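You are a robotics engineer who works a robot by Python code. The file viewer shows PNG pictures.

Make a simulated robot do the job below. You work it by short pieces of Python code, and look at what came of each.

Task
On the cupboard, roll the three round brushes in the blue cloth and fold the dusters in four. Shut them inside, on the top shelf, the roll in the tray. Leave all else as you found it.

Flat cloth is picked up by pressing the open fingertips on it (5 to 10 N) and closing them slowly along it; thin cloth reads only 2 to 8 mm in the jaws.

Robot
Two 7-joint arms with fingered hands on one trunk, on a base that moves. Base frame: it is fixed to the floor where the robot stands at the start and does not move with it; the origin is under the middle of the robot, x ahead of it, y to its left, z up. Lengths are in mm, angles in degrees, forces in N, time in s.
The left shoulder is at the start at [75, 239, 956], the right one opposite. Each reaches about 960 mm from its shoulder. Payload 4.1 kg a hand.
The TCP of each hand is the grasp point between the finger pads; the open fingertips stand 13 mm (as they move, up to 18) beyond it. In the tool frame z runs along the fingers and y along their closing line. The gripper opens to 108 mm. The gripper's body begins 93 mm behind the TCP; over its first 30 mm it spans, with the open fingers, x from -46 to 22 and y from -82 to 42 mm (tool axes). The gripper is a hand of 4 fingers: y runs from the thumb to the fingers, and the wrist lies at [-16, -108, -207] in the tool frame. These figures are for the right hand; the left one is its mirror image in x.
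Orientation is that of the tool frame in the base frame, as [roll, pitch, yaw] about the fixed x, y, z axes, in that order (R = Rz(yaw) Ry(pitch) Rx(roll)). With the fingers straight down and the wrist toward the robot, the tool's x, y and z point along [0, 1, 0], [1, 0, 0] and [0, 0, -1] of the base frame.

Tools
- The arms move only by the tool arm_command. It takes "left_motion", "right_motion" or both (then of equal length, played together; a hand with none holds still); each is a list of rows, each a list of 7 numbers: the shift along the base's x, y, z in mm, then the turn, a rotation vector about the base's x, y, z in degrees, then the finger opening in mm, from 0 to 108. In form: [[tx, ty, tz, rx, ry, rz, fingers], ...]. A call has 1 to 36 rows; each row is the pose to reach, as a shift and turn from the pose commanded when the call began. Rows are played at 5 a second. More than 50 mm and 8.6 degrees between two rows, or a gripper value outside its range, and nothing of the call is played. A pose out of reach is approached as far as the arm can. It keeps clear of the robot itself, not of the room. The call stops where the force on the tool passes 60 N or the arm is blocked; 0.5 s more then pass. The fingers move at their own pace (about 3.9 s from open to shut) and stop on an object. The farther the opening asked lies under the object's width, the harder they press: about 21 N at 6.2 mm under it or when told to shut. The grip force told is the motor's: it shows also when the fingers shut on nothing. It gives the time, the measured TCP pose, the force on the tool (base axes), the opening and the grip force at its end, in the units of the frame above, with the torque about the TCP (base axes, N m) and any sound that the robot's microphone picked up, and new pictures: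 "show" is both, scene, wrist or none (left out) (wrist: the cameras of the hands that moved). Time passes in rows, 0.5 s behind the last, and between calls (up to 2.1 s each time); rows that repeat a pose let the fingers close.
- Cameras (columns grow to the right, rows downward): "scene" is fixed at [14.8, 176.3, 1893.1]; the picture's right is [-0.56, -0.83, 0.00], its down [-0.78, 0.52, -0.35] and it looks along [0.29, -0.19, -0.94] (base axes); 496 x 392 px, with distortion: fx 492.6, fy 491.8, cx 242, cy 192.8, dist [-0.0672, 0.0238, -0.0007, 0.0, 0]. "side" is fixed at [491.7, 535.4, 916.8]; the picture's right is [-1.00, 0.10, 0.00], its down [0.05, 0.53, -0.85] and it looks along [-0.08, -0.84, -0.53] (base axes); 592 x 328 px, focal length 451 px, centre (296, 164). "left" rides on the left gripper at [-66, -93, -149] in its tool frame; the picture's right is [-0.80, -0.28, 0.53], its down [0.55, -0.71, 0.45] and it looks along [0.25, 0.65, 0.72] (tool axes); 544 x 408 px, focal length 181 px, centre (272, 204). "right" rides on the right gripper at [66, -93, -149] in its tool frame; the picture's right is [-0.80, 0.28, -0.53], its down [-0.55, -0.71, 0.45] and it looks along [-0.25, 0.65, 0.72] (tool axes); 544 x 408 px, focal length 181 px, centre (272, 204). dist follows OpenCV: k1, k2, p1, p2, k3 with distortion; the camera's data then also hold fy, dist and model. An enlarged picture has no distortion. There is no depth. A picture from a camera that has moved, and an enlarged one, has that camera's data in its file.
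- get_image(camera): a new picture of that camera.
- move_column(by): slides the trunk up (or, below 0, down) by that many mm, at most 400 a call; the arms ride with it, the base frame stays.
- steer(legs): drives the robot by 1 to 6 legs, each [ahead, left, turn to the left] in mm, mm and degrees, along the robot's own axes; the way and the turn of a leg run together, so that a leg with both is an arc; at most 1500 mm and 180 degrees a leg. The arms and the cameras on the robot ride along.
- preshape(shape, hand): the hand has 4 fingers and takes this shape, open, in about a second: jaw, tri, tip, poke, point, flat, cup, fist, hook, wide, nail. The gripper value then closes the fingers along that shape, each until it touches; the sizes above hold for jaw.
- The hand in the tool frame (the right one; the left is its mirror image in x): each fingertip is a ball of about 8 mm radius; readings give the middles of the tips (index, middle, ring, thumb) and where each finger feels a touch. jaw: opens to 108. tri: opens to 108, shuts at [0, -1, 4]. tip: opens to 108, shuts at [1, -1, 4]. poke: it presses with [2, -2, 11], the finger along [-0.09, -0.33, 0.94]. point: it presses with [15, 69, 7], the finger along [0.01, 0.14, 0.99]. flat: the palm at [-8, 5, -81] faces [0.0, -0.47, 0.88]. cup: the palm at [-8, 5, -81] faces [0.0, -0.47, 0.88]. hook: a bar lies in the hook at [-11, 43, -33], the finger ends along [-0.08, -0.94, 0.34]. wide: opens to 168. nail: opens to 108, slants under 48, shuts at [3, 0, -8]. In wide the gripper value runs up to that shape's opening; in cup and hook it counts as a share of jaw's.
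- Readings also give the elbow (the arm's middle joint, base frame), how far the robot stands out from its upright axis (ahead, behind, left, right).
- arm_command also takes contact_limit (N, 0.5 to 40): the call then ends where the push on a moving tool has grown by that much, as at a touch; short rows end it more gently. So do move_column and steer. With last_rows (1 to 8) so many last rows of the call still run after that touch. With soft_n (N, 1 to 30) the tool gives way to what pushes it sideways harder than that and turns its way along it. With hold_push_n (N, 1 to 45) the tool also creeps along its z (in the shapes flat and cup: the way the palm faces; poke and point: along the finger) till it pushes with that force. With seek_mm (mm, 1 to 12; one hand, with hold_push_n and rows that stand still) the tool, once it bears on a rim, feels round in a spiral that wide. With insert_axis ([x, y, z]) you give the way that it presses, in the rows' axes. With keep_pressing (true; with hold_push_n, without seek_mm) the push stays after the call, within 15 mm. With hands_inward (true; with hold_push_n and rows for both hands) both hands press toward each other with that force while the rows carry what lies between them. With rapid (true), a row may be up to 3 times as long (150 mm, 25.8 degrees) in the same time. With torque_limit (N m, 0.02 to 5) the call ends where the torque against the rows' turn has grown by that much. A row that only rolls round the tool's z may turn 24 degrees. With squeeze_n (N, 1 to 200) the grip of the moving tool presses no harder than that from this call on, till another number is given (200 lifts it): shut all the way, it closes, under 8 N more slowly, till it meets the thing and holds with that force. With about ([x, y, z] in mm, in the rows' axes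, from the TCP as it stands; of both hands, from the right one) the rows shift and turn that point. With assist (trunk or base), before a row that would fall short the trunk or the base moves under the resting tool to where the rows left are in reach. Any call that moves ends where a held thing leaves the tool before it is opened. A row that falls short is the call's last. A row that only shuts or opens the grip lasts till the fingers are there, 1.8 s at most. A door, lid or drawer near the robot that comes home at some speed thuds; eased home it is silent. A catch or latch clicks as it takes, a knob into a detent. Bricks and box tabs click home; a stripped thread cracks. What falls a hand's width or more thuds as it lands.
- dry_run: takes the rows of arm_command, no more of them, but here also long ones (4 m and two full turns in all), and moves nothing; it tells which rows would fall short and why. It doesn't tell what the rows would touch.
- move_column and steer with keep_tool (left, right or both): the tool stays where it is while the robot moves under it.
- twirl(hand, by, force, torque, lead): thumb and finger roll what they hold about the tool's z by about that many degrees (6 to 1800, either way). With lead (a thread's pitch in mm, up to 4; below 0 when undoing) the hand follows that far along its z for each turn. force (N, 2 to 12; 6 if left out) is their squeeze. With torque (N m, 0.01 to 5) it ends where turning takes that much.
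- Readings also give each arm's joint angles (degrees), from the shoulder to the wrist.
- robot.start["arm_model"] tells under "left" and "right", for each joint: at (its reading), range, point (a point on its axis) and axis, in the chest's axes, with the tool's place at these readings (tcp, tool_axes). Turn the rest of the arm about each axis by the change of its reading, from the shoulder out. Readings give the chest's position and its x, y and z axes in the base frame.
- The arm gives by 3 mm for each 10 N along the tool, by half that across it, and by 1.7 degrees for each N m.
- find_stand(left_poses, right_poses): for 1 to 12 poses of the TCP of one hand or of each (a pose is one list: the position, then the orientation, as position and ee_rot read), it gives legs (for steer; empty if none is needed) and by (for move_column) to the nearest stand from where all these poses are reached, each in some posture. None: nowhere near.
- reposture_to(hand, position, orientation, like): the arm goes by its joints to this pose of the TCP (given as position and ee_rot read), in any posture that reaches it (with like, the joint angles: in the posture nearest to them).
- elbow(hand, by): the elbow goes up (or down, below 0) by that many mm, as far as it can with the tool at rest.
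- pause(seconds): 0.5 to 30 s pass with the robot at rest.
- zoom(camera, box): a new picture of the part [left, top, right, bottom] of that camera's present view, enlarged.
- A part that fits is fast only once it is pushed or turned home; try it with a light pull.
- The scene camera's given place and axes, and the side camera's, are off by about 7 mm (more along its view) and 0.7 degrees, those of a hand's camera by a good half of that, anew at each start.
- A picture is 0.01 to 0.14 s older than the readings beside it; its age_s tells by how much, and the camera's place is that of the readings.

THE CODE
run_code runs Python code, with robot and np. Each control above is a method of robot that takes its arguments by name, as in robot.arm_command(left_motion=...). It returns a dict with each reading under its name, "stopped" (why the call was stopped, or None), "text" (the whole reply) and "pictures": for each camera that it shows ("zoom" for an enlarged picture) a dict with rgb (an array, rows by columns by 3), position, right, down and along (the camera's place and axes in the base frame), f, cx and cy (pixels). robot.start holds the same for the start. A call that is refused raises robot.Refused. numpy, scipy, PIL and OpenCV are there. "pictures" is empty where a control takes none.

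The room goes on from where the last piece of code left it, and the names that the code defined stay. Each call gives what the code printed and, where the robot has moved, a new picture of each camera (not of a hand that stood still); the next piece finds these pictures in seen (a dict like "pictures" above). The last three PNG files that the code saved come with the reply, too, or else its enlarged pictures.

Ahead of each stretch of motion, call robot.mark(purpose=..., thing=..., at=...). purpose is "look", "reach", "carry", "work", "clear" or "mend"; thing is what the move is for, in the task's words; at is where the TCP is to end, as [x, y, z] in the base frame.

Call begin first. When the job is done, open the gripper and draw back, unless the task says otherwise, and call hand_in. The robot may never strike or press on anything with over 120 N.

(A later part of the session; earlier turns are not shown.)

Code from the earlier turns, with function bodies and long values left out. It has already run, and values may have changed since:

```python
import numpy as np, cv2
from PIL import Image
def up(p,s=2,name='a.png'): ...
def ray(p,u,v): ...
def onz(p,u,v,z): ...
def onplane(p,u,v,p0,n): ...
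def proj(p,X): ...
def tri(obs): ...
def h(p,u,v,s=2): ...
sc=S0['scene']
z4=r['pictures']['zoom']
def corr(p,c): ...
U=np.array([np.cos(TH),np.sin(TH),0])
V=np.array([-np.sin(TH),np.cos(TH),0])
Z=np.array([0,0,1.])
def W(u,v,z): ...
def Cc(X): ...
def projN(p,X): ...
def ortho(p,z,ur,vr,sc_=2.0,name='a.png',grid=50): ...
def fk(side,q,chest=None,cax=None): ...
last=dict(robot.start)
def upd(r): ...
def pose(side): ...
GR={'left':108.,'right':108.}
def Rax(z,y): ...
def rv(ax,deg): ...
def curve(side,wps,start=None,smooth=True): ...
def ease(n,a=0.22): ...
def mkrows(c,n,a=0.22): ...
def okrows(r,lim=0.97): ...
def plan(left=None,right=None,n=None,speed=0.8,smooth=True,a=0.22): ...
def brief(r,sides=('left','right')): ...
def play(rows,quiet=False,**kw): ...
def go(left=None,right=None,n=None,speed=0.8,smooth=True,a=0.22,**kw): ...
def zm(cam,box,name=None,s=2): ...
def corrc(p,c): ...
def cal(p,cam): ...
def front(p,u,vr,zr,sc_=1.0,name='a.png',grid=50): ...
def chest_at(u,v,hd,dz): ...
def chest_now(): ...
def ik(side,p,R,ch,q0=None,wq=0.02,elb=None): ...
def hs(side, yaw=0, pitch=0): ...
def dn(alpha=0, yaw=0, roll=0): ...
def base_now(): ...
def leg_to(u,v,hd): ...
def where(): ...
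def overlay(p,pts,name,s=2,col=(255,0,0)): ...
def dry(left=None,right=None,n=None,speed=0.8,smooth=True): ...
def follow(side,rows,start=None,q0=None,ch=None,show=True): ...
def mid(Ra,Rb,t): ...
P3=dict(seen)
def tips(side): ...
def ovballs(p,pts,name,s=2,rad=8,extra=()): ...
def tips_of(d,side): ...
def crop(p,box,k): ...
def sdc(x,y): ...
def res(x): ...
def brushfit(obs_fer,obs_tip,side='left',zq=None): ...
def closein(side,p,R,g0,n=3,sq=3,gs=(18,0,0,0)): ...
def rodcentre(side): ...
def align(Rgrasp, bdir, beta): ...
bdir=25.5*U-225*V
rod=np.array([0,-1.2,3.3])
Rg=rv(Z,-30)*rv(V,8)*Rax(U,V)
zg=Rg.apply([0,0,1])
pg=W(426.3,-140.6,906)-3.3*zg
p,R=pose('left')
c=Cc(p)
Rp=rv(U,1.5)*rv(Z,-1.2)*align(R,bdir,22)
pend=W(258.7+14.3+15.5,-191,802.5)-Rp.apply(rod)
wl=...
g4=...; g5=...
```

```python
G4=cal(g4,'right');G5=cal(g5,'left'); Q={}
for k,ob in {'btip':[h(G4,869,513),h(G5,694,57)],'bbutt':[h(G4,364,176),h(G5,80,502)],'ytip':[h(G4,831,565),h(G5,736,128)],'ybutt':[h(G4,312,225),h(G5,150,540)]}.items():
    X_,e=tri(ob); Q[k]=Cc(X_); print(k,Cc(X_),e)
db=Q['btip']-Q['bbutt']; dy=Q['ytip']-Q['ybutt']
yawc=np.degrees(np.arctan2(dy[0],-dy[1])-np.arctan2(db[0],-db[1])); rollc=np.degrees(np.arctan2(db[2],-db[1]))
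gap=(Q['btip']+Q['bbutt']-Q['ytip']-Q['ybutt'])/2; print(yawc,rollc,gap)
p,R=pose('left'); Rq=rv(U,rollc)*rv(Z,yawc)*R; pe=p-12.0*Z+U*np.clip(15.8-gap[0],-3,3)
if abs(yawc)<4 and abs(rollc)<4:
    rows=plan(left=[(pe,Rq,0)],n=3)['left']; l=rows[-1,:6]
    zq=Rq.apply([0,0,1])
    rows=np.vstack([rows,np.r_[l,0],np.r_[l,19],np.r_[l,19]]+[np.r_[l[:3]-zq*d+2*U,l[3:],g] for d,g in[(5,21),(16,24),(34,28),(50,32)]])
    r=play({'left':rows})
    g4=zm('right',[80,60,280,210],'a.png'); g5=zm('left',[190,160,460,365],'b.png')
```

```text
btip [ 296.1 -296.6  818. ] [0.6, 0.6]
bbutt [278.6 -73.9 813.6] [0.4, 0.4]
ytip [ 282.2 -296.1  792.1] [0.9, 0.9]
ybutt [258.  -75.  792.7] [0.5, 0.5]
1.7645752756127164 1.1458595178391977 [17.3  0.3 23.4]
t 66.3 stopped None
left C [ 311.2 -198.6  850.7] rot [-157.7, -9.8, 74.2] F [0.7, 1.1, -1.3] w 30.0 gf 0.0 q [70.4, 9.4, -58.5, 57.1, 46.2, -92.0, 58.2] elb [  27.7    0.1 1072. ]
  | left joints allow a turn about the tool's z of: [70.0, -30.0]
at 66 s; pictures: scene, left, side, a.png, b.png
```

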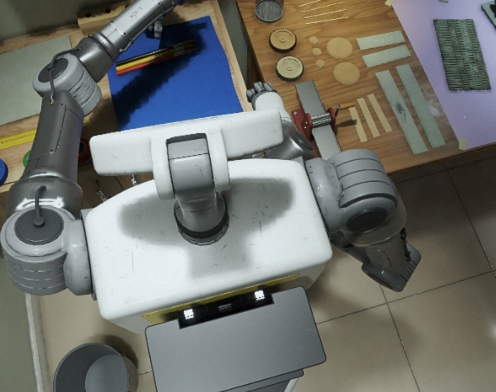

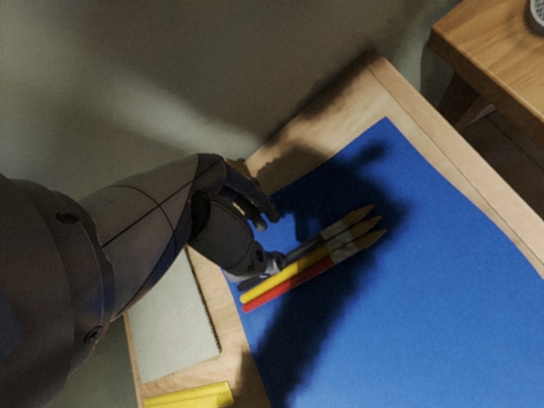

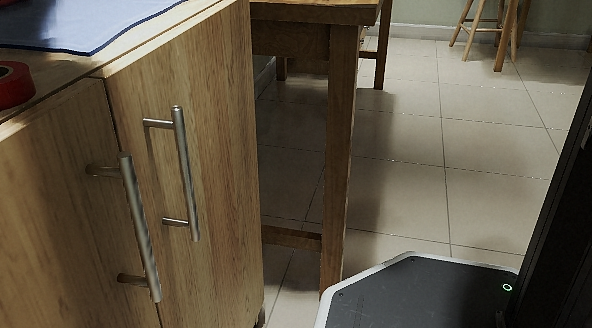

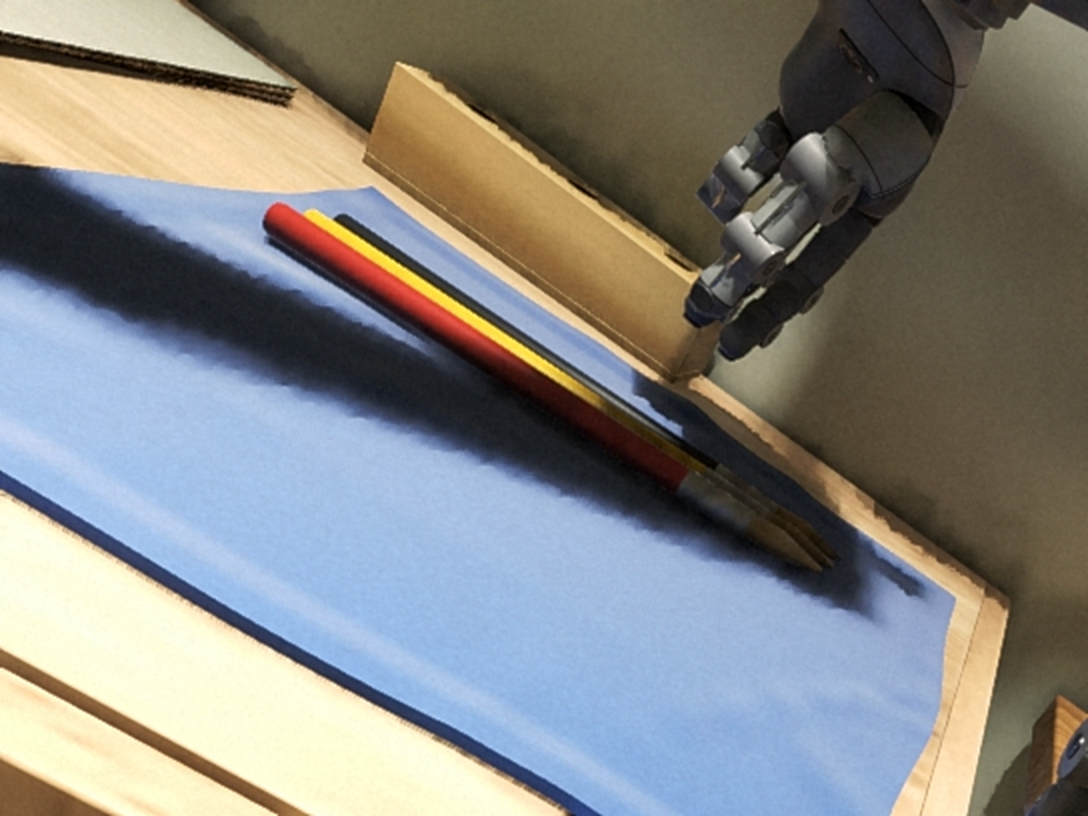

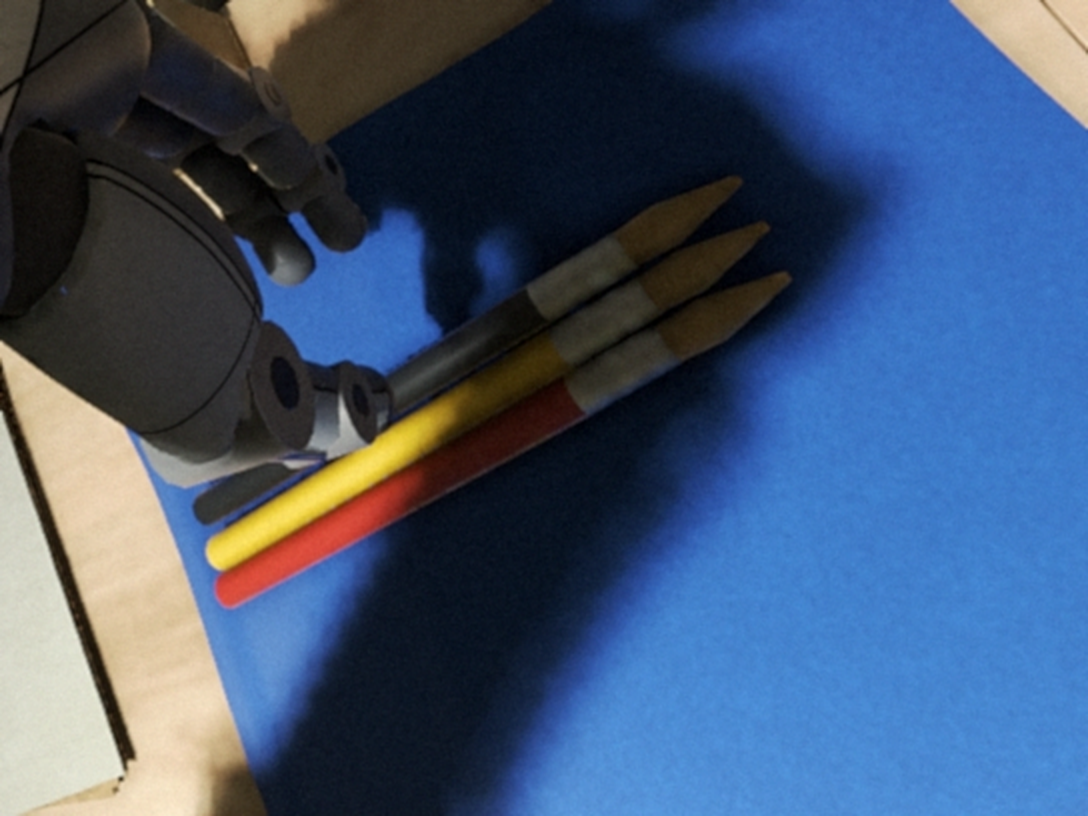

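```python
def bluemask(im):
    hsv=cv2.cvtColor(im,cv2.COLOR_RGB2HSV); return ((hsv[...,0]>100)&(hsv[...,0]<125)&(hsv[...,1]>70))
def topview(z,ur=(0,460),vr=(-400,20),s=2.2,name='a.png',grid=20,boxes=None):
    boxes=boxes or [[70,0,180,87],[160,0,270,87],[80,70,190,157],[160,70,270,157]]
    out=None
    for b in boxes:
        i=ortho(cal(zm('scene',b),'scene'),z,ur,vr,s,None,0)
        if out is None: out=np.zeros_like(i)
        m=cv2.erode((i.sum(2)>0).astype(np.uint8),np.ones((5,5)))>0; out[m]=i[m]
    im=out.copy(); ov=im.copy()
    if grid:
        for u in range(int(np.ceil(ur[0]/grid))*grid,int(ur[1])+1,grid):
            y=int(round((ur[1]-u)*s)); cv2.line(ov,(0,y),(im.shape[1],y),(255,255,255),1)
            for q in(im,ov): cv2.putText(q,str(u),(2,y-2),0,0.4,(255,0,255),1)
        for v in range(int(np.ceil(vr[0]/grid))*grid,int(vr[1])+1,grid):
            x=int(round((vr[1]-v)*s)); cv2.line(ov,(x,0),(x,im.shape[0]),(255,255,255),1)
            for q in(im,ov): cv2.putText(q,str(v),(x+2,12),0,0.38,(255,0,255),1)
        im=cv2.addWeighted(im,0.8,ov,0.2,0)
    if name: Image.fromarray(im).save(name)
    return out
i=ortho(cal(z4,'scene'),785,(0,460),(-400,20),2.2,None,0); m=bluemask(i)
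for v in range(-50,-360,-20):
    col=np.where(m[:,int((20-v)*2.2)])[0]; print(v,round(460-col.min()/2.2),round(460-col.max()/2.2),end=' | ')
print()
RLp=dn(0,4,-4); RRp=dn(0,4,6)
wl=[(W(330,-130,850),mid(pose('left')[1],RLp,0.6),32),(W(333,-92,812),RLp,32)]
wr=[(W(150,-350,890),mid(pose('right')[1],RRp,0.5),45),(W(320,-315,850),RRp,32),(W(346,-312,812),RRp,32)]
dry(left=wl,right=wr)
o=follow('right',plan(right=wr)['right'])
```

```text
-50 361 35 | -70 362 37 | -90 364 41 | -110 365 45 | -130 369 49 | -150 372 51 | -170 375 51 | -190 378 51 | -210 376 51 | -230 374 52 | -250 374 54 | -270 372 55 | -290 373 54 | -310 374 53 | -330 375 51 | -350 376 51 | 
12 rows: every row is in reach
   [ -9.  25. -40. 143. -29. -74.  44.] 2.3 0.4 [-394. -576.  832.] [-166. -398. 1002.]
   [ 12.  21. -32. 136.  -6. -91.  41.] 0.0 0.0 [-238. -552.  838.] [ -44. -385. 1058.]
   [ 28.  18. -27. 115.   8. -90.  39.] 0.0 0.0 [-137. -522.  875.] [  93. -370. 1072.]
   [ 40.  15. -25.  88.  18. -80.  35.] 0.0 0.0 [ -68. -488.  922.] [ 219. -360. 1051.]
   [ 41.  14. -26.  79.  17. -73.  34.] 0.0 0.0 [ -63. -479.  925.] [ 241. -357. 1016.]
at 66 s; pictures: scene, side
```

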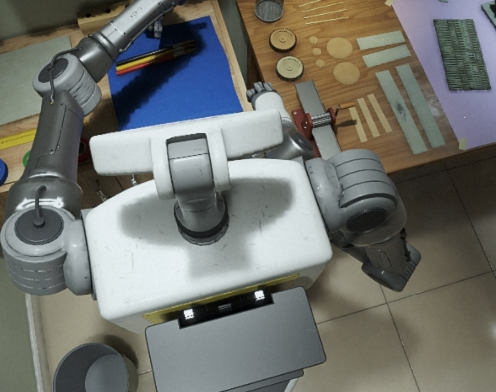

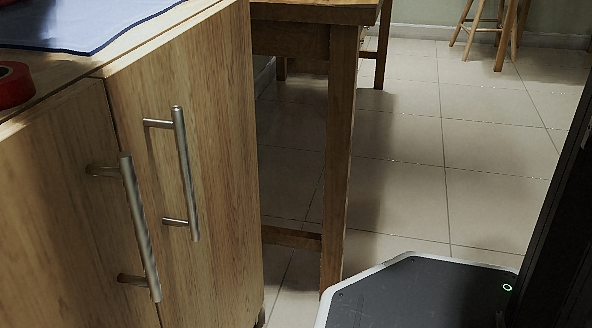

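```python
wl=[(W(332,-125,845),mid(pose('left')[1],RLp,0.65),33),(W(336,-92,808),RLp,33)]
wr=[(W(150,-350,895),mid(pose('right')[1],RRp,0.5),45),(W(320,-315,850),RRp,33),(W(346,-312,808),RRp,33)]
robot.mark(purpose='reach',thing='blue cloth',at=W(336,-92,798).round().tolist())
r=go(left=wl,right=wr,speed=0.75); print(last['left_fingertips'],last['right_fingertips'])
print([Cc(t) for t in tips('left')],[Cc(t) for t in tips('right')])
```

```text
t 68.1 stopped stopped in row 7 (right hand): the arm was blocked (forearm on something outside); the commanded pose is now the measured one
left C [ 325.8 -145.   849.1] rot [-167.8, -4.0, 74.9] F [0.8, -0.4, 0.0] w 30.0 gf 0.0 q [62.7, 20.4, -57.3, 74.3, 38.8, -86.1, 62.8] elb [  16.6   86.5 1042. ]
right C [ 155.  -347.6  891.5] rot [169.2, -2.7, 72.4] F [3.2, -0.2, 1.8] w 34.3 gf 14.0 q [19.4, 18.5, -28.2, 128.6, 0.6, -94.2, 38.2] elb [-192.2 -529.3  849. ]
  | left joints allow a turn about the tool's z of: [90.0, -60.0]
  | right joints allow a turn about the tool's z of: [60.0, -270.0]
  | the right forearm leant on something, up to 31 N
  | stops so far: 1
  | stopped in row 7 (right hand): the arm was blocked (forearm on something outside); the commanded pose is now the measured one
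[[-9.2, 23.7, 3.6], [8.7, 23.7, 3.9], [27.2, -7.8, -60.1], [1.7, -25.7, 3.6]] [[8.1, 20.6, 3.3], [-9.6, 24.4, 2.8], [-26.7, 28.7, -0.5], [-0.4, -15.5, 0.8]]
[array([ 348.8, -151.6,  840. ]), array([ 347.3, -133.8,  840.9]), array([ 328.9, -121.7,  911.2]), array([ 299.9, -145.6,  851.1])] [array([ 175.5, -338.7,  892.5]), array([ 179.8, -356.3,  892.9]), array([ 184.1, -373.4,  896.1]), array([ 139.9, -348.4,  887.8])]
at 68 s; pictures: scene, right, left, side
```

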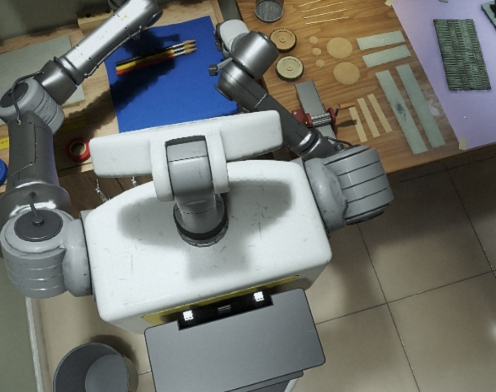

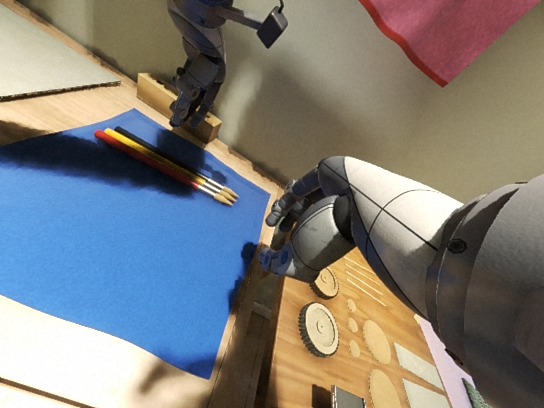

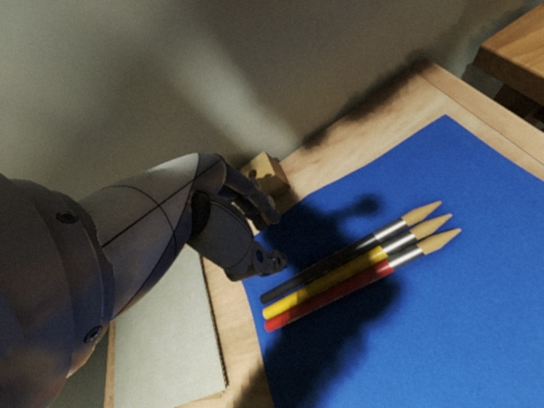

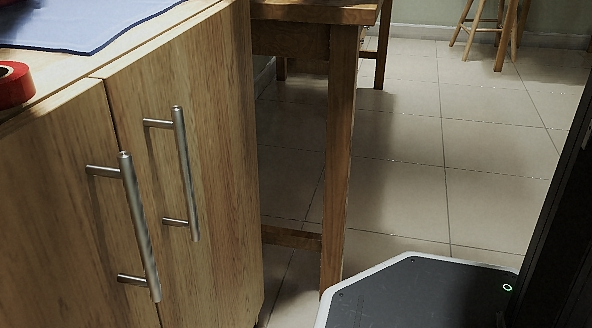

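```python
n1=zm('scene',[270,60,380,180],'a.png')
Image.fromarray(np.hstack([cv2.resize(sc['rgb'][60:190,270:380],None,fx=5,fy=5,interpolation=cv2.INTER_CUBIC),cv2.resize(seen['scene']['rgb'][60:190,270:380],None,fx=5,fy=5,interpolation=cv2.INTER_CUBIC)])).save('b.png')
# feed plate's near end from earlier pictures
up(crop(P3['right'],(270,260,470,408),3),2,'c.png')
print(r['text'])
```

```text
time_s: 68.1
left_position: [878.9, -89.9, 849.1]
left_ee_rot: [-167.8, -4.0, 74.9]
left_wrist_force: [0.8, -0.4, 0.0]
left_wrist_torque: [0.1, 0.1, 0.05]
left_gripper_width: 30.0
left_finger_force: 0.0
left_shape: tri
left_fingertips: [[-9.2, 23.7, 3.6], [8.7, 23.7, 3.9], [27.2, -7.8, -60.1], [1.7, -25.7, 3.6]]
left_joint angles: [62.7, 20.4, -57.3, 74.3, 38.8, -86.1, 62.8]
left_elbow: [667.0, 233.0, 1042.0]
right_position: [649.3, -222.3, 891.5]
right_ee_rot: [169.2, -2.7, 72.4]
right_wrist_force: [3.2, -0.2, 1.8]
right_wrist_torque: [-0.12, 0.66, -0.05]
right_gripper_width: 34.3
right_finger_force: 14.0
right_shape: jaw
right_fingertips: [[8.1, 20.6, 3.3], [-9.6, 24.4, 2.8], [-26.7, 28.7, -0.5], [-0.4, -15.5, 0.8]]
right_joint angles: [19.4, 18.5, -28.2, 128.6, 0.6, -94.2, 38.2]
right_elbow: [261.0, -275.0, 849.0]
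left joints allow a turn about the tool's z of: [90.0, -60.0]
right joints allow a turn about the tool's z of: [60.0, -270.0]
the right forearm leant on something, up to 31 N
trunk travel left (down, up): [-693.0, 247.0]
robot x, y, heading: [158.4, 119.1, -20.0]
stands out: [820.0, 290.0, 360.0, 410.0]
chest position: [162.0, 120.0, 1185.5]
chest axes: [[0.9394, -0.3428, -0.0021], [0.3428, 0.9394, 0.0001], [0.0019, -0.0009, 1.0]]
stops so far: 1
stopped in row 7 (right hand): the arm was blocked (forearm on something outside); the commanded pose is now the measured one
at 68 s; pictures: a.png, b.png, c.png
```

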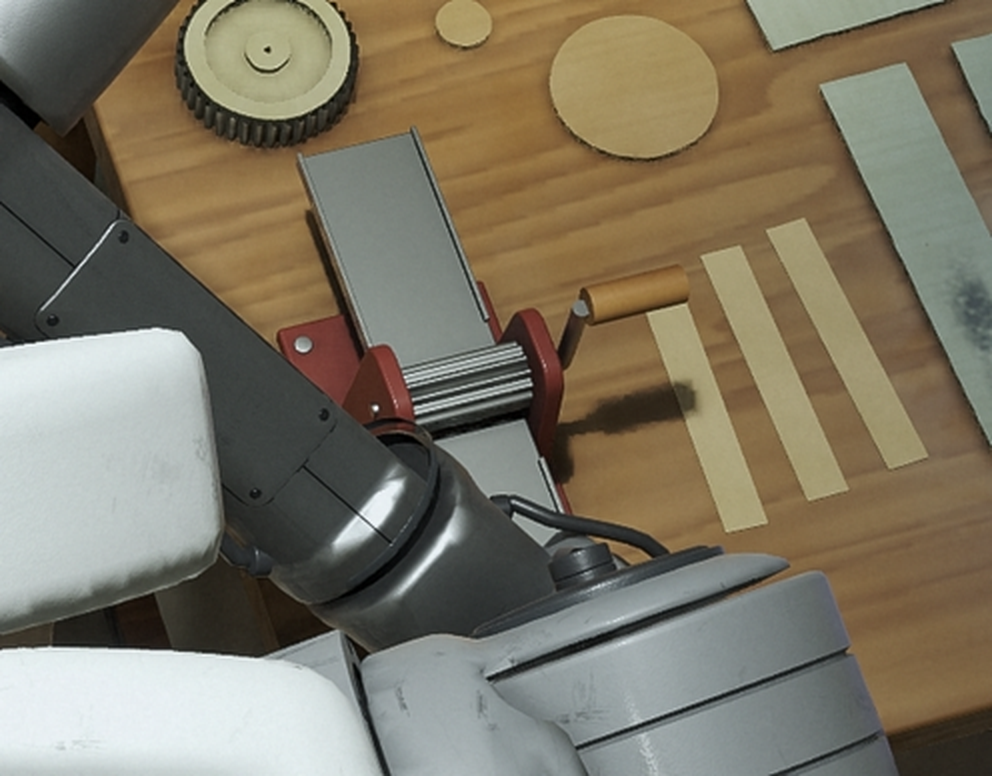

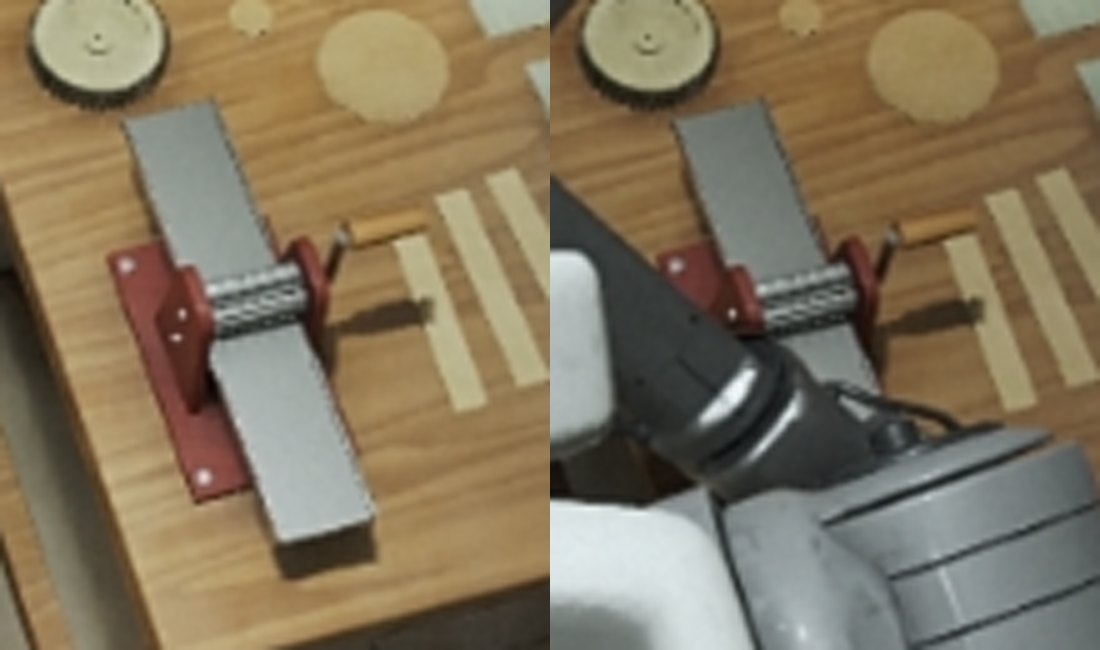

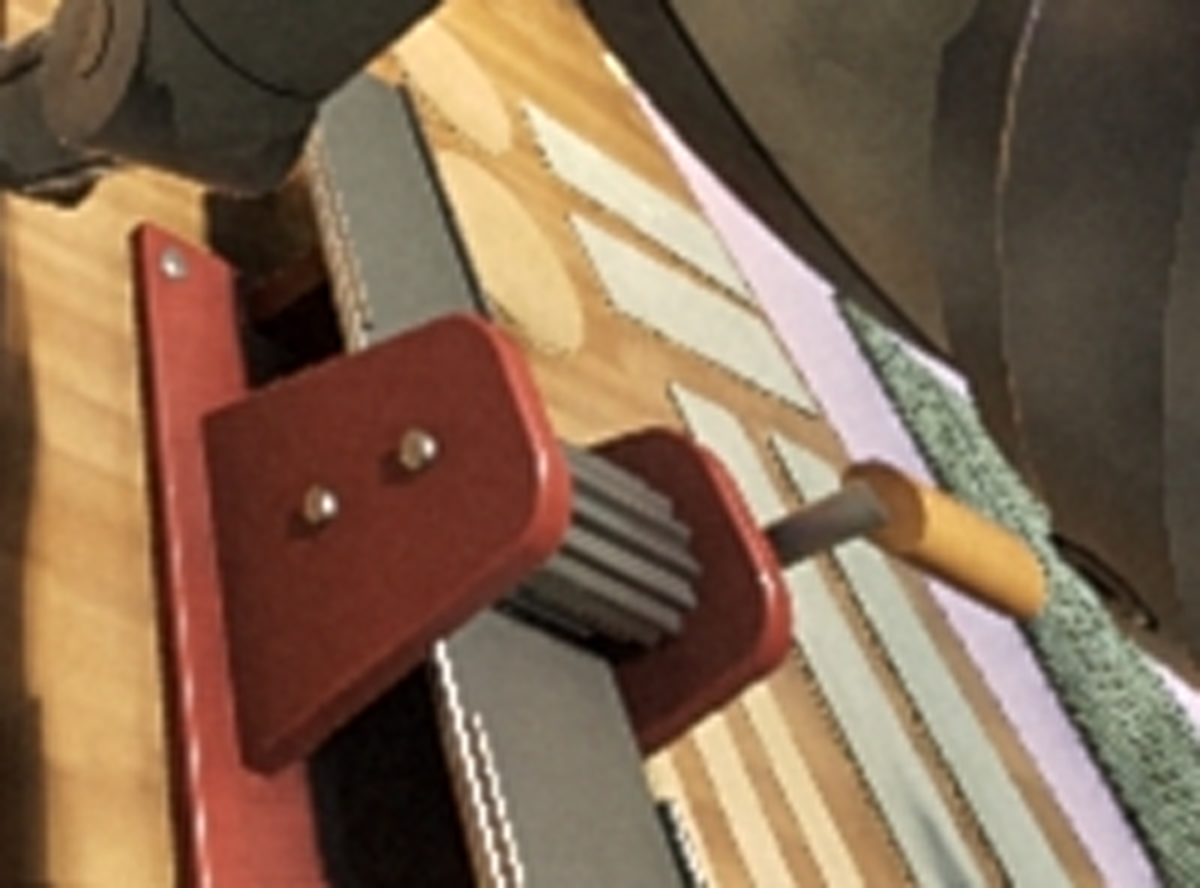

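```python
robot.mark(purpose='mend',thing='blue cloth',at=last['right_position'])
r=upd(robot.move_column(by=45,keep_tool='both')); brief(r); where()
GR['left']=30;GR['right']=36
wl=[(W(336,-98,830),RLp,33),(W(336,-92,808),RLp,33)]
wr=[(W(320,-315,850),RRp,36),(W(346,-312,808),RRp,33)]
dry(left=wl,right=wr); o=follow('right',plan(right=wr)['right'])
```

```text
t 69.4 stopped None
left C [ 327.  -146.1  847.8] rot [-167.7, -4.1, 74.9] F [0.7, 0.8, 0.0] w 30.0 gf 0.0 q [60.4, 18.8, -59.6, 70.5, 36.8, -81.3, 63.0] elb [   8.6   79.4 1069. ]
right C [ 156.  -348.6  890.2] rot [169.0, -2.7, 72.4] F [1.8, -2.1, 1.2] w 38.6 gf 0.0 q [14.7, 18.8, -30.1, 124.9, -2.4, -86.1, 38.6] elb [-223.7 -533.3  883. ]
  | the right forearm leant on something, up to 14 N
  | stops so far: 1
base C [-417.1 -192.1 1230.7] hd -0.1 [158.5, 119.0, -20.0]
7 rows: every row is in reach
   [ 18.  18. -29. 120.   1. -86.  38.] 0.0 0.0 [-196. -527.  889.] [  42. -375. 1074.]
   [ 33.  15. -26.  95.  12. -79.  36.] 0.0 0.0 [-107. -495.  934.] [ 176. -362. 1065.]
   [ 39.  13. -27.  74.  16. -67.  33.] 0.0 0.0 [ -75. -471.  956.] [ 241. -357. 1012.]
   [ 39.  13. -27.  74.  16. -67.  33.] 0.0 0.0 [ -75. -471.  956.] [ 241. -357. 1012.]
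at 69 s; pictures: scene, right, side
```

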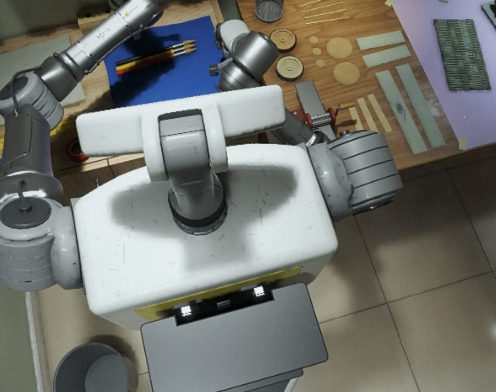

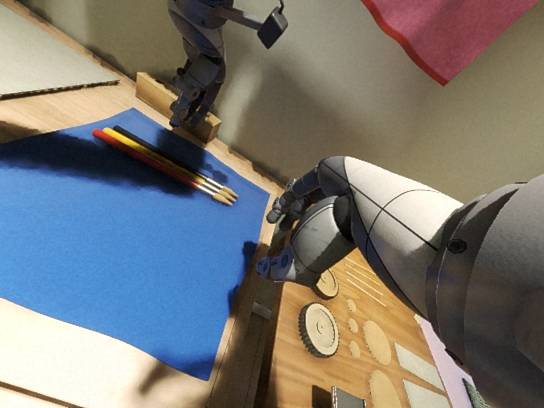

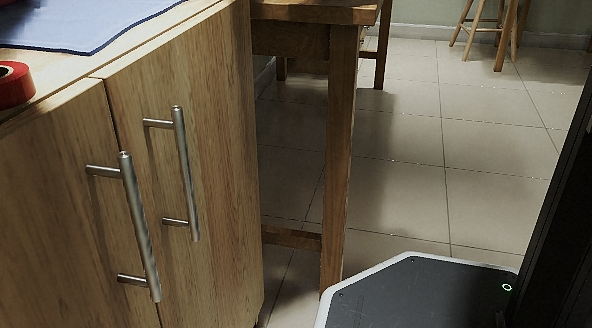

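```python
S0c=cal(sc,'scene')
X,e=tri([(cal(P3['right'],'right'),337.3,274.3),(S0c,312.6,80)]); print('plate far end',Cc(X),e)
X2,e=tri([(cal(P3['right'],'right'),342.6,366.6),(S0c,312,129)]); print('plate by roller',Cc(X2),e)
for z in (X2[2],X2[2]+15): print('near end',Cc(onz(S0c,325,168,z)),Cc(onz(S0c,345,164,z)))
X3,e=tri([(cal(P3['right'],'right'),360,336),(S0c,311,122)]); print('side plate top',Cc(X3),e)
```

```text
plate far end [  85.4 -562.4  803.2] [0.6, 0.6]
plate by roller [ -54.7 -516.8  799.5] [3.5, 3.5]
near end [-160.9 -513.9  799.5] [-163.4 -564.7  799.5]
near end [-166.6 -509.4  814.5] [-169.1 -559.5  814.5]
side plate top [ -47.  -509.6  834.5] [1.5, 1.5]
at 69 s; pictures: none, as the robot has not moved
```

```python
robot.mark(purpose='reach',thing='blue cloth',at=W(336,-92,798).round().tolist())
r=go(left=wl,right=wr,speed=0.55); print(last['left_fingertips'],last['right_fingertips'])
print([Cc(t) for t in tips('left')],[Cc(t) for t in tips('right')])
```

```text
t 72.5 stopped None
left C [335.  -92.8 808.5] rot [-179.8, 4.1, 74.2] F [-0.2, 1.6, 0.8] w 30.7 gf 0.1 q [48.6, 26.8, -57.8, 79.8, 23.0, -65.9, 67.7] elb [ -37.9  151.9 1020. ]
right C [ 346.1 -312.8  809.5] rot [179.8, -6.1, 73.9] F [-0.3, -1.0, 1.6] w 33.7 gf 0.1 q [38.7, 12.4, -26.1, 75.1, 15.0, -67.5, 32.5] elb [ -79.9 -469.5  955. ]
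  | left joints allow a turn about the tool's z of: [90.0, -80.0]
  | right joints allow a turn about the tool's z of: [60.0, -80.0]
  | stops so far: 1
[[-9.2, 23.7, 3.6], [8.7, 23.7, 3.9], [27.2, -7.8, -60.1], [2.1, -25.6, 4.0]] [[7.2, 23.8, 4.2], [-10.3, 25.5, 3.6], [-26.8, 24.9, 0.0], [-2.0, -25.6, 2.3]]
[array([ 359.3, -100.5,  805.5]), array([358. , -82.8, 803.9]), array([325.2, -62. , 866.5]), array([309.3, -92.8, 804.4])] [array([ 369.4, -303.6,  806.2]), array([ 372.2, -320.9,  804.9]), array([ 372.7, -337.7,  806.7]), array([ 320.7, -316.2,  806.9])]
at 73 s; pictures: scene, right, left, side
```

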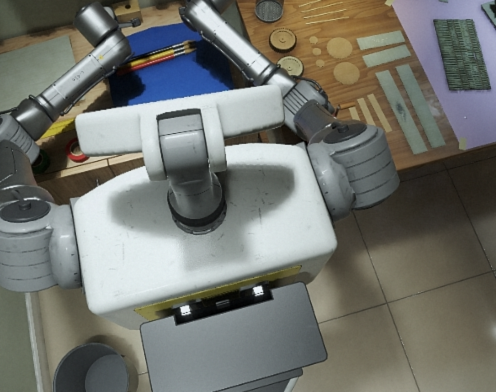

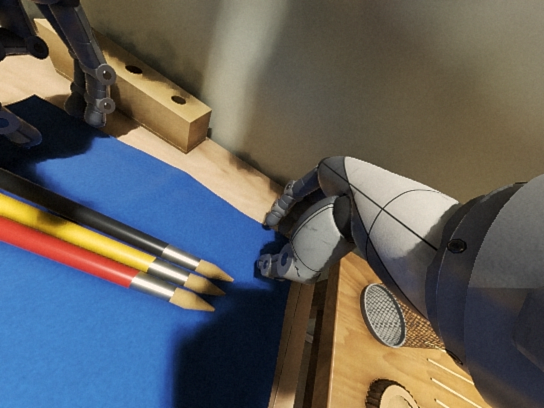

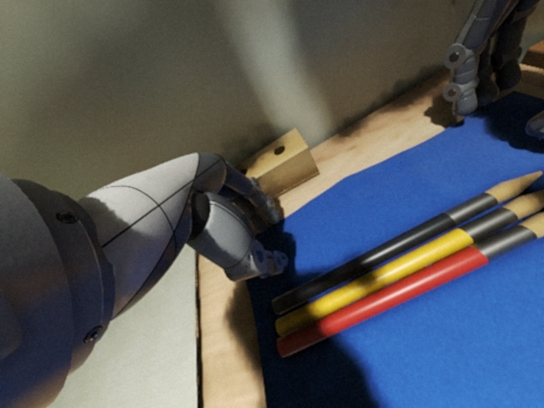

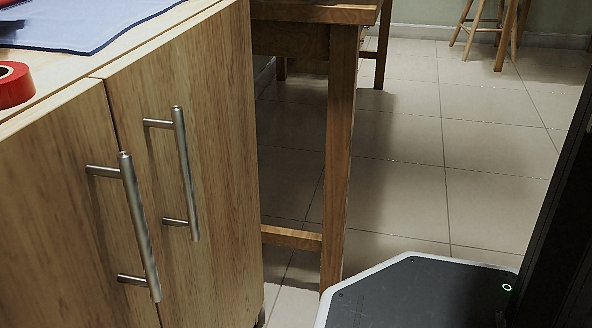

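```python
robot.mark(purpose='work',thing='blue cloth',at=W(335,-92,797).round().tolist())
rl=np.array([[0,0,-6,0,0,0,33],[0,0,-10,0,0,0,33]]+[[0,0,-10,0,0,0,33]]*4,float)
rr=rl.copy(); rr[:,3:6]=-1.5*V; rr[:,2]-=0.8
r=play({'left':rl,'right':rr},hold_push_n=6,squeeze_n=20)
print([Cc(t) for t in tips('left')],[Cc(t) for t in tips('right')])
```

```text
t 74.2 stopped None
left C [335.3 -92.9 795.7] rot [-179.8, 4.1, 74.2] F [0.7, -0.5, 2.5] w 33.7 gf 0.0 q [48.0, 26.1, -58.1, 78.0, 22.1, -64.4, 67.8] elb [ -39.7  148.  1015. ]
right C [ 346.  -312.4  797.8] rot [178.7, -5.7, 74.0] F [-0.2, -2.8, 3.3] w 33.7 gf 0.0 q [37.7, 12.1, -26.6, 74.2, 13.3, -65.0, 32.8] elb [ -84.7 -468.1  950. ]
  | left_mean force: [0.48, 0.19, 1.47]
  | right_mean force: [0.0, -1.16, 2.5]
  | left joints allow a turn about the tool's z of: [90.0, -80.0]
  | right joints allow a turn about the tool's z of: [60.0, -80.0]
  | stops so far: 1
[array([ 359.6, -100.7,  792.7]), array([358.3, -82.9, 791.1]), array([325.4, -62.1, 853.7]), array([310. , -92.8, 791.9])] [array([ 369.3, -303.3,  794.9]), array([ 372.2, -320.6,  793.8]), array([ 372.6, -337.4,  795.7]), array([ 320.6, -315.8,  794.7])]
at 74 s; pictures: scene, right, left, side
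```

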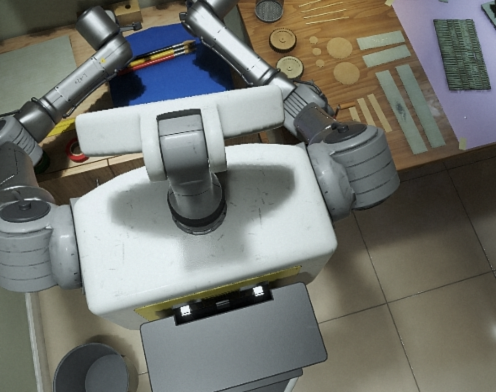

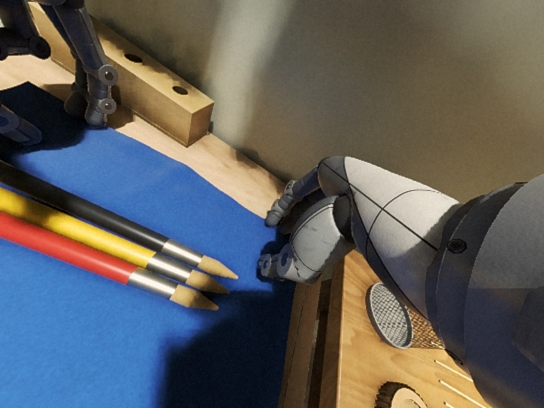

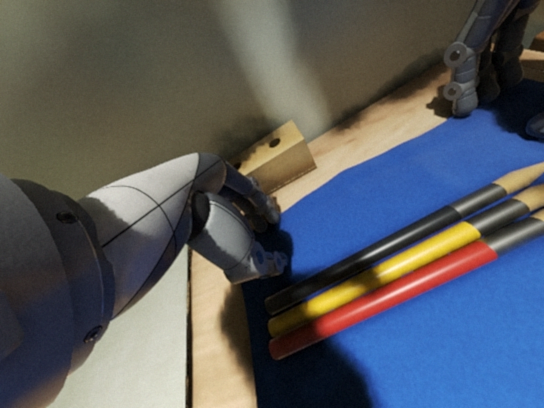

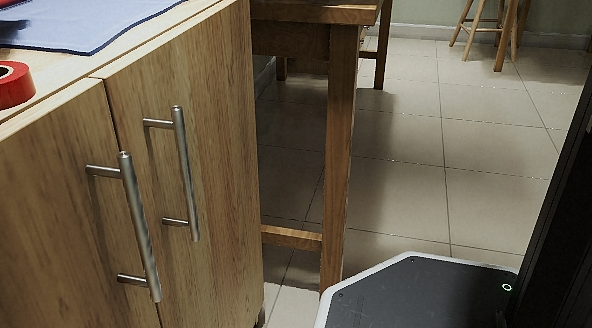

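```python
rl=np.array([[0,0,0,0,0,0,33]]*8,float)
r=play({'left':rl,'right':rl},hold_push_n=7)
print([Cc(t) for t in tips('left')],[Cc(t) for t in tips('right')])
g4=zm('right',[20,40,160,150],'a.png'); g5=zm('left',[410,20,544,150],'b.png')
```

```text
t 76.3 stopped None
left C [335.6 -92.9 794.8] rot [179.8, 4.1, 74.1] F [0.5, 1.7, 7.2] w 35.3 gf 3.8 q [47.9, 25.9, -58.2, 77.5, 21.8, -63.8, 67.8] elb [ -40.3  146.8 1014. ]
right C [ 345.9 -312.2  795.6] rot [178.6, -5.6, 74.0] F [-0.7, -1.6, 7.6] w 32.3 gf 0.1 q [37.7, 11.9, -26.7, 73.5, 13.2, -64.4, 32.8] elb [ -85.  -467.1  950. ]
  | left_mean force: [-0.06, 1.53, 6.0]
  | right_mean force: [-0.51, -2.83, 5.11]
  | left joints allow a turn about the tool's z of: [90.0, -80.0]
  | right joints allow a turn about the tool's z of: [50.0, -80.0]
  | stops so far: 1
[array([ 360.2, -100.3,  791.3]), array([358.6, -82.9, 790.4]), array([325.4, -62.1, 852.8]), array([310.3, -92.8, 790.9])] [array([ 369.3, -303.1,  792.7]), array([ 371. , -319.6,  791.3]), array([ 372.6, -337.2,  793.6]), array([ 320.6, -315.6,  792.5])]
at 76 s; pictures: scene, side, a.png, b.png
```

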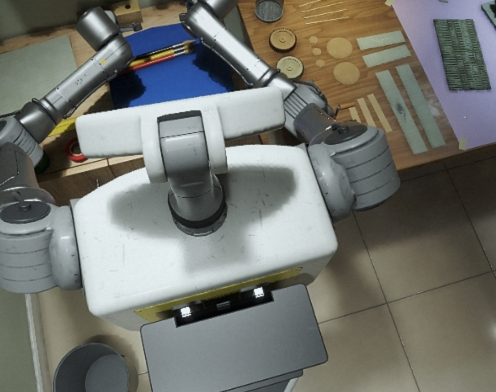

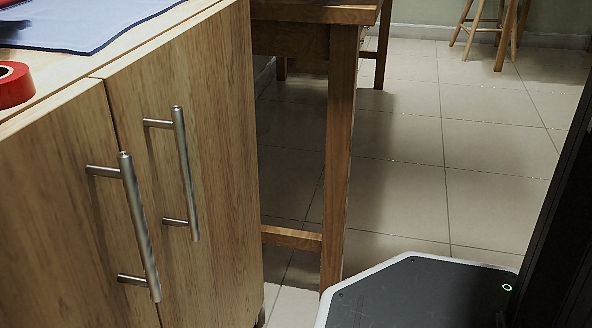

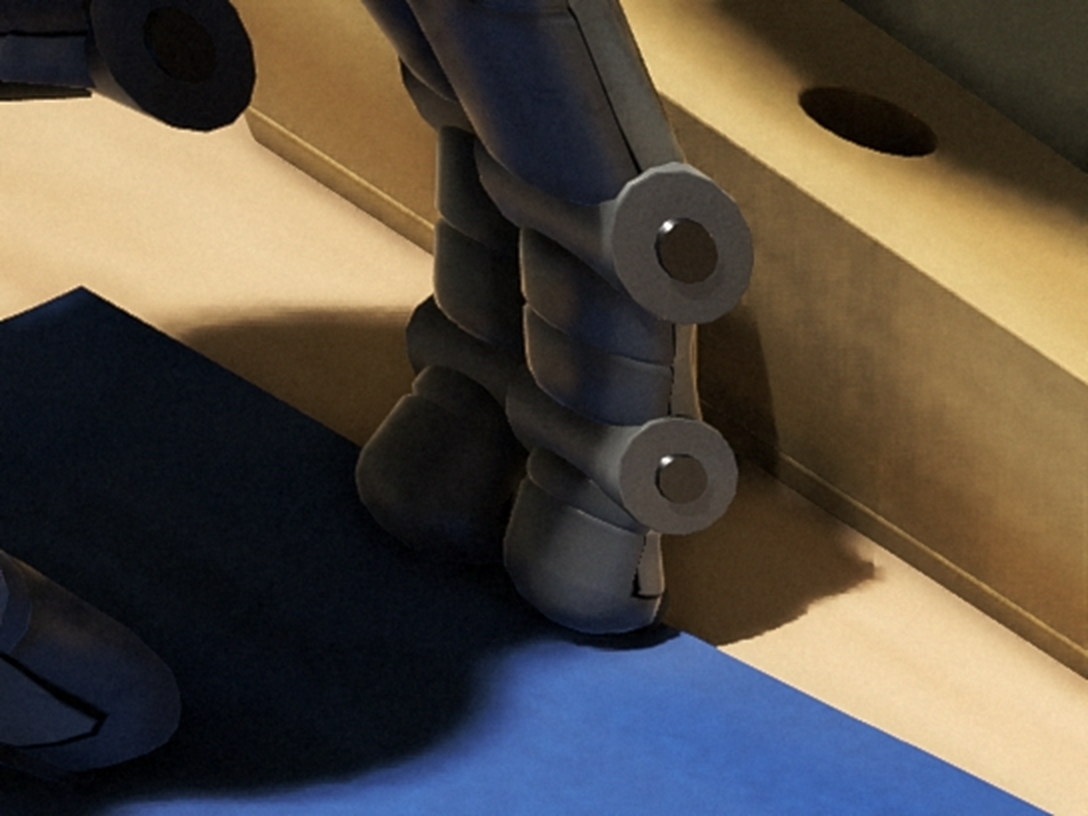

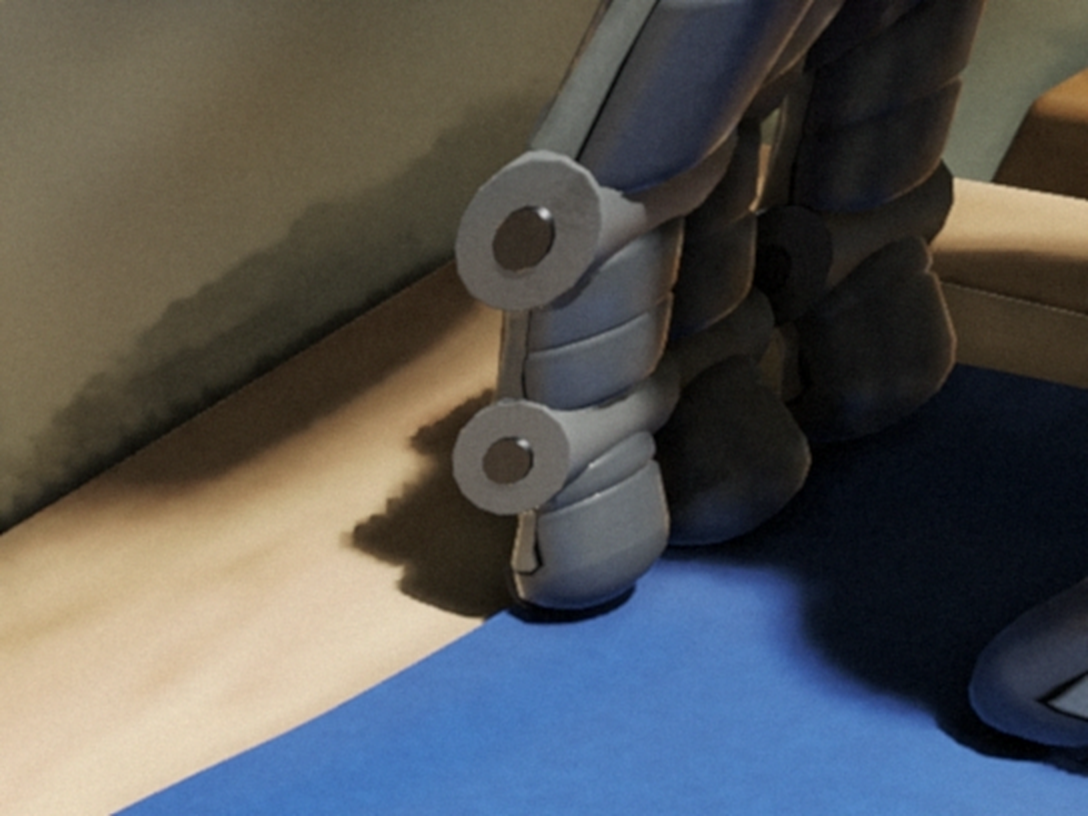

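```python
rl=np.array([[0,0,0,0,0,0,g] for g in (29,25,21,17,13,9,0,0,0)],float)
r=play({'left':rl,'right':rl},hold_push_n=6,squeeze_n=20)
print(last['left_fingertips'],last['right_fingertips'])
g4=zm('right',[0,40,200,190],'a.png'); g5=zm('left',[364,30,544,190],'b.png')
```

```text
t 81.0 stopped None
left C [335.7 -93.  793.8] rot [179.9, 4.1, 74.1] F [-0.3, -1.2, 5.8] w 6.9 gf 19.6 q [47.8, 25.9, -58.1, 77.5, 21.8, -63.8, 67.6] elb [ -40.3  146.8 1013. ]
right C [ 346.3 -311.5  794.6] rot [178.5, -5.7, 74.0] F [2.1, -2.0, 5.6] w 4.6 gf 19.5 q [37.7, 11.9, -26.8, 73.4, 13.1, -64.2, 32.8] elb [ -85.3 -466.2  950. ]
  | left_mean force: [1.26, -0.53, 6.21]
  | right_mean force: [1.1, -1.29, 5.84]
  | left joints allow a turn about the tool's z of: [90.0, -80.0]
  | right joints allow a turn about the tool's z of: [50.0, -80.0]
  | stops so far: 1
[[-8.8, 10.8, 3.5], [10.0, 8.3, 2.5], [27.2, -4.2, -71.2], [-1.4, -4.4, 1.1]] [[9.8, 9.3, 4.8], [-11.0, 8.5, 3.2], [-27.2, 5.3, 0.8], [2.2, -4.2, 0.6]]
at 81 s; pictures: scene, right, left, side, a.png, b.png
```

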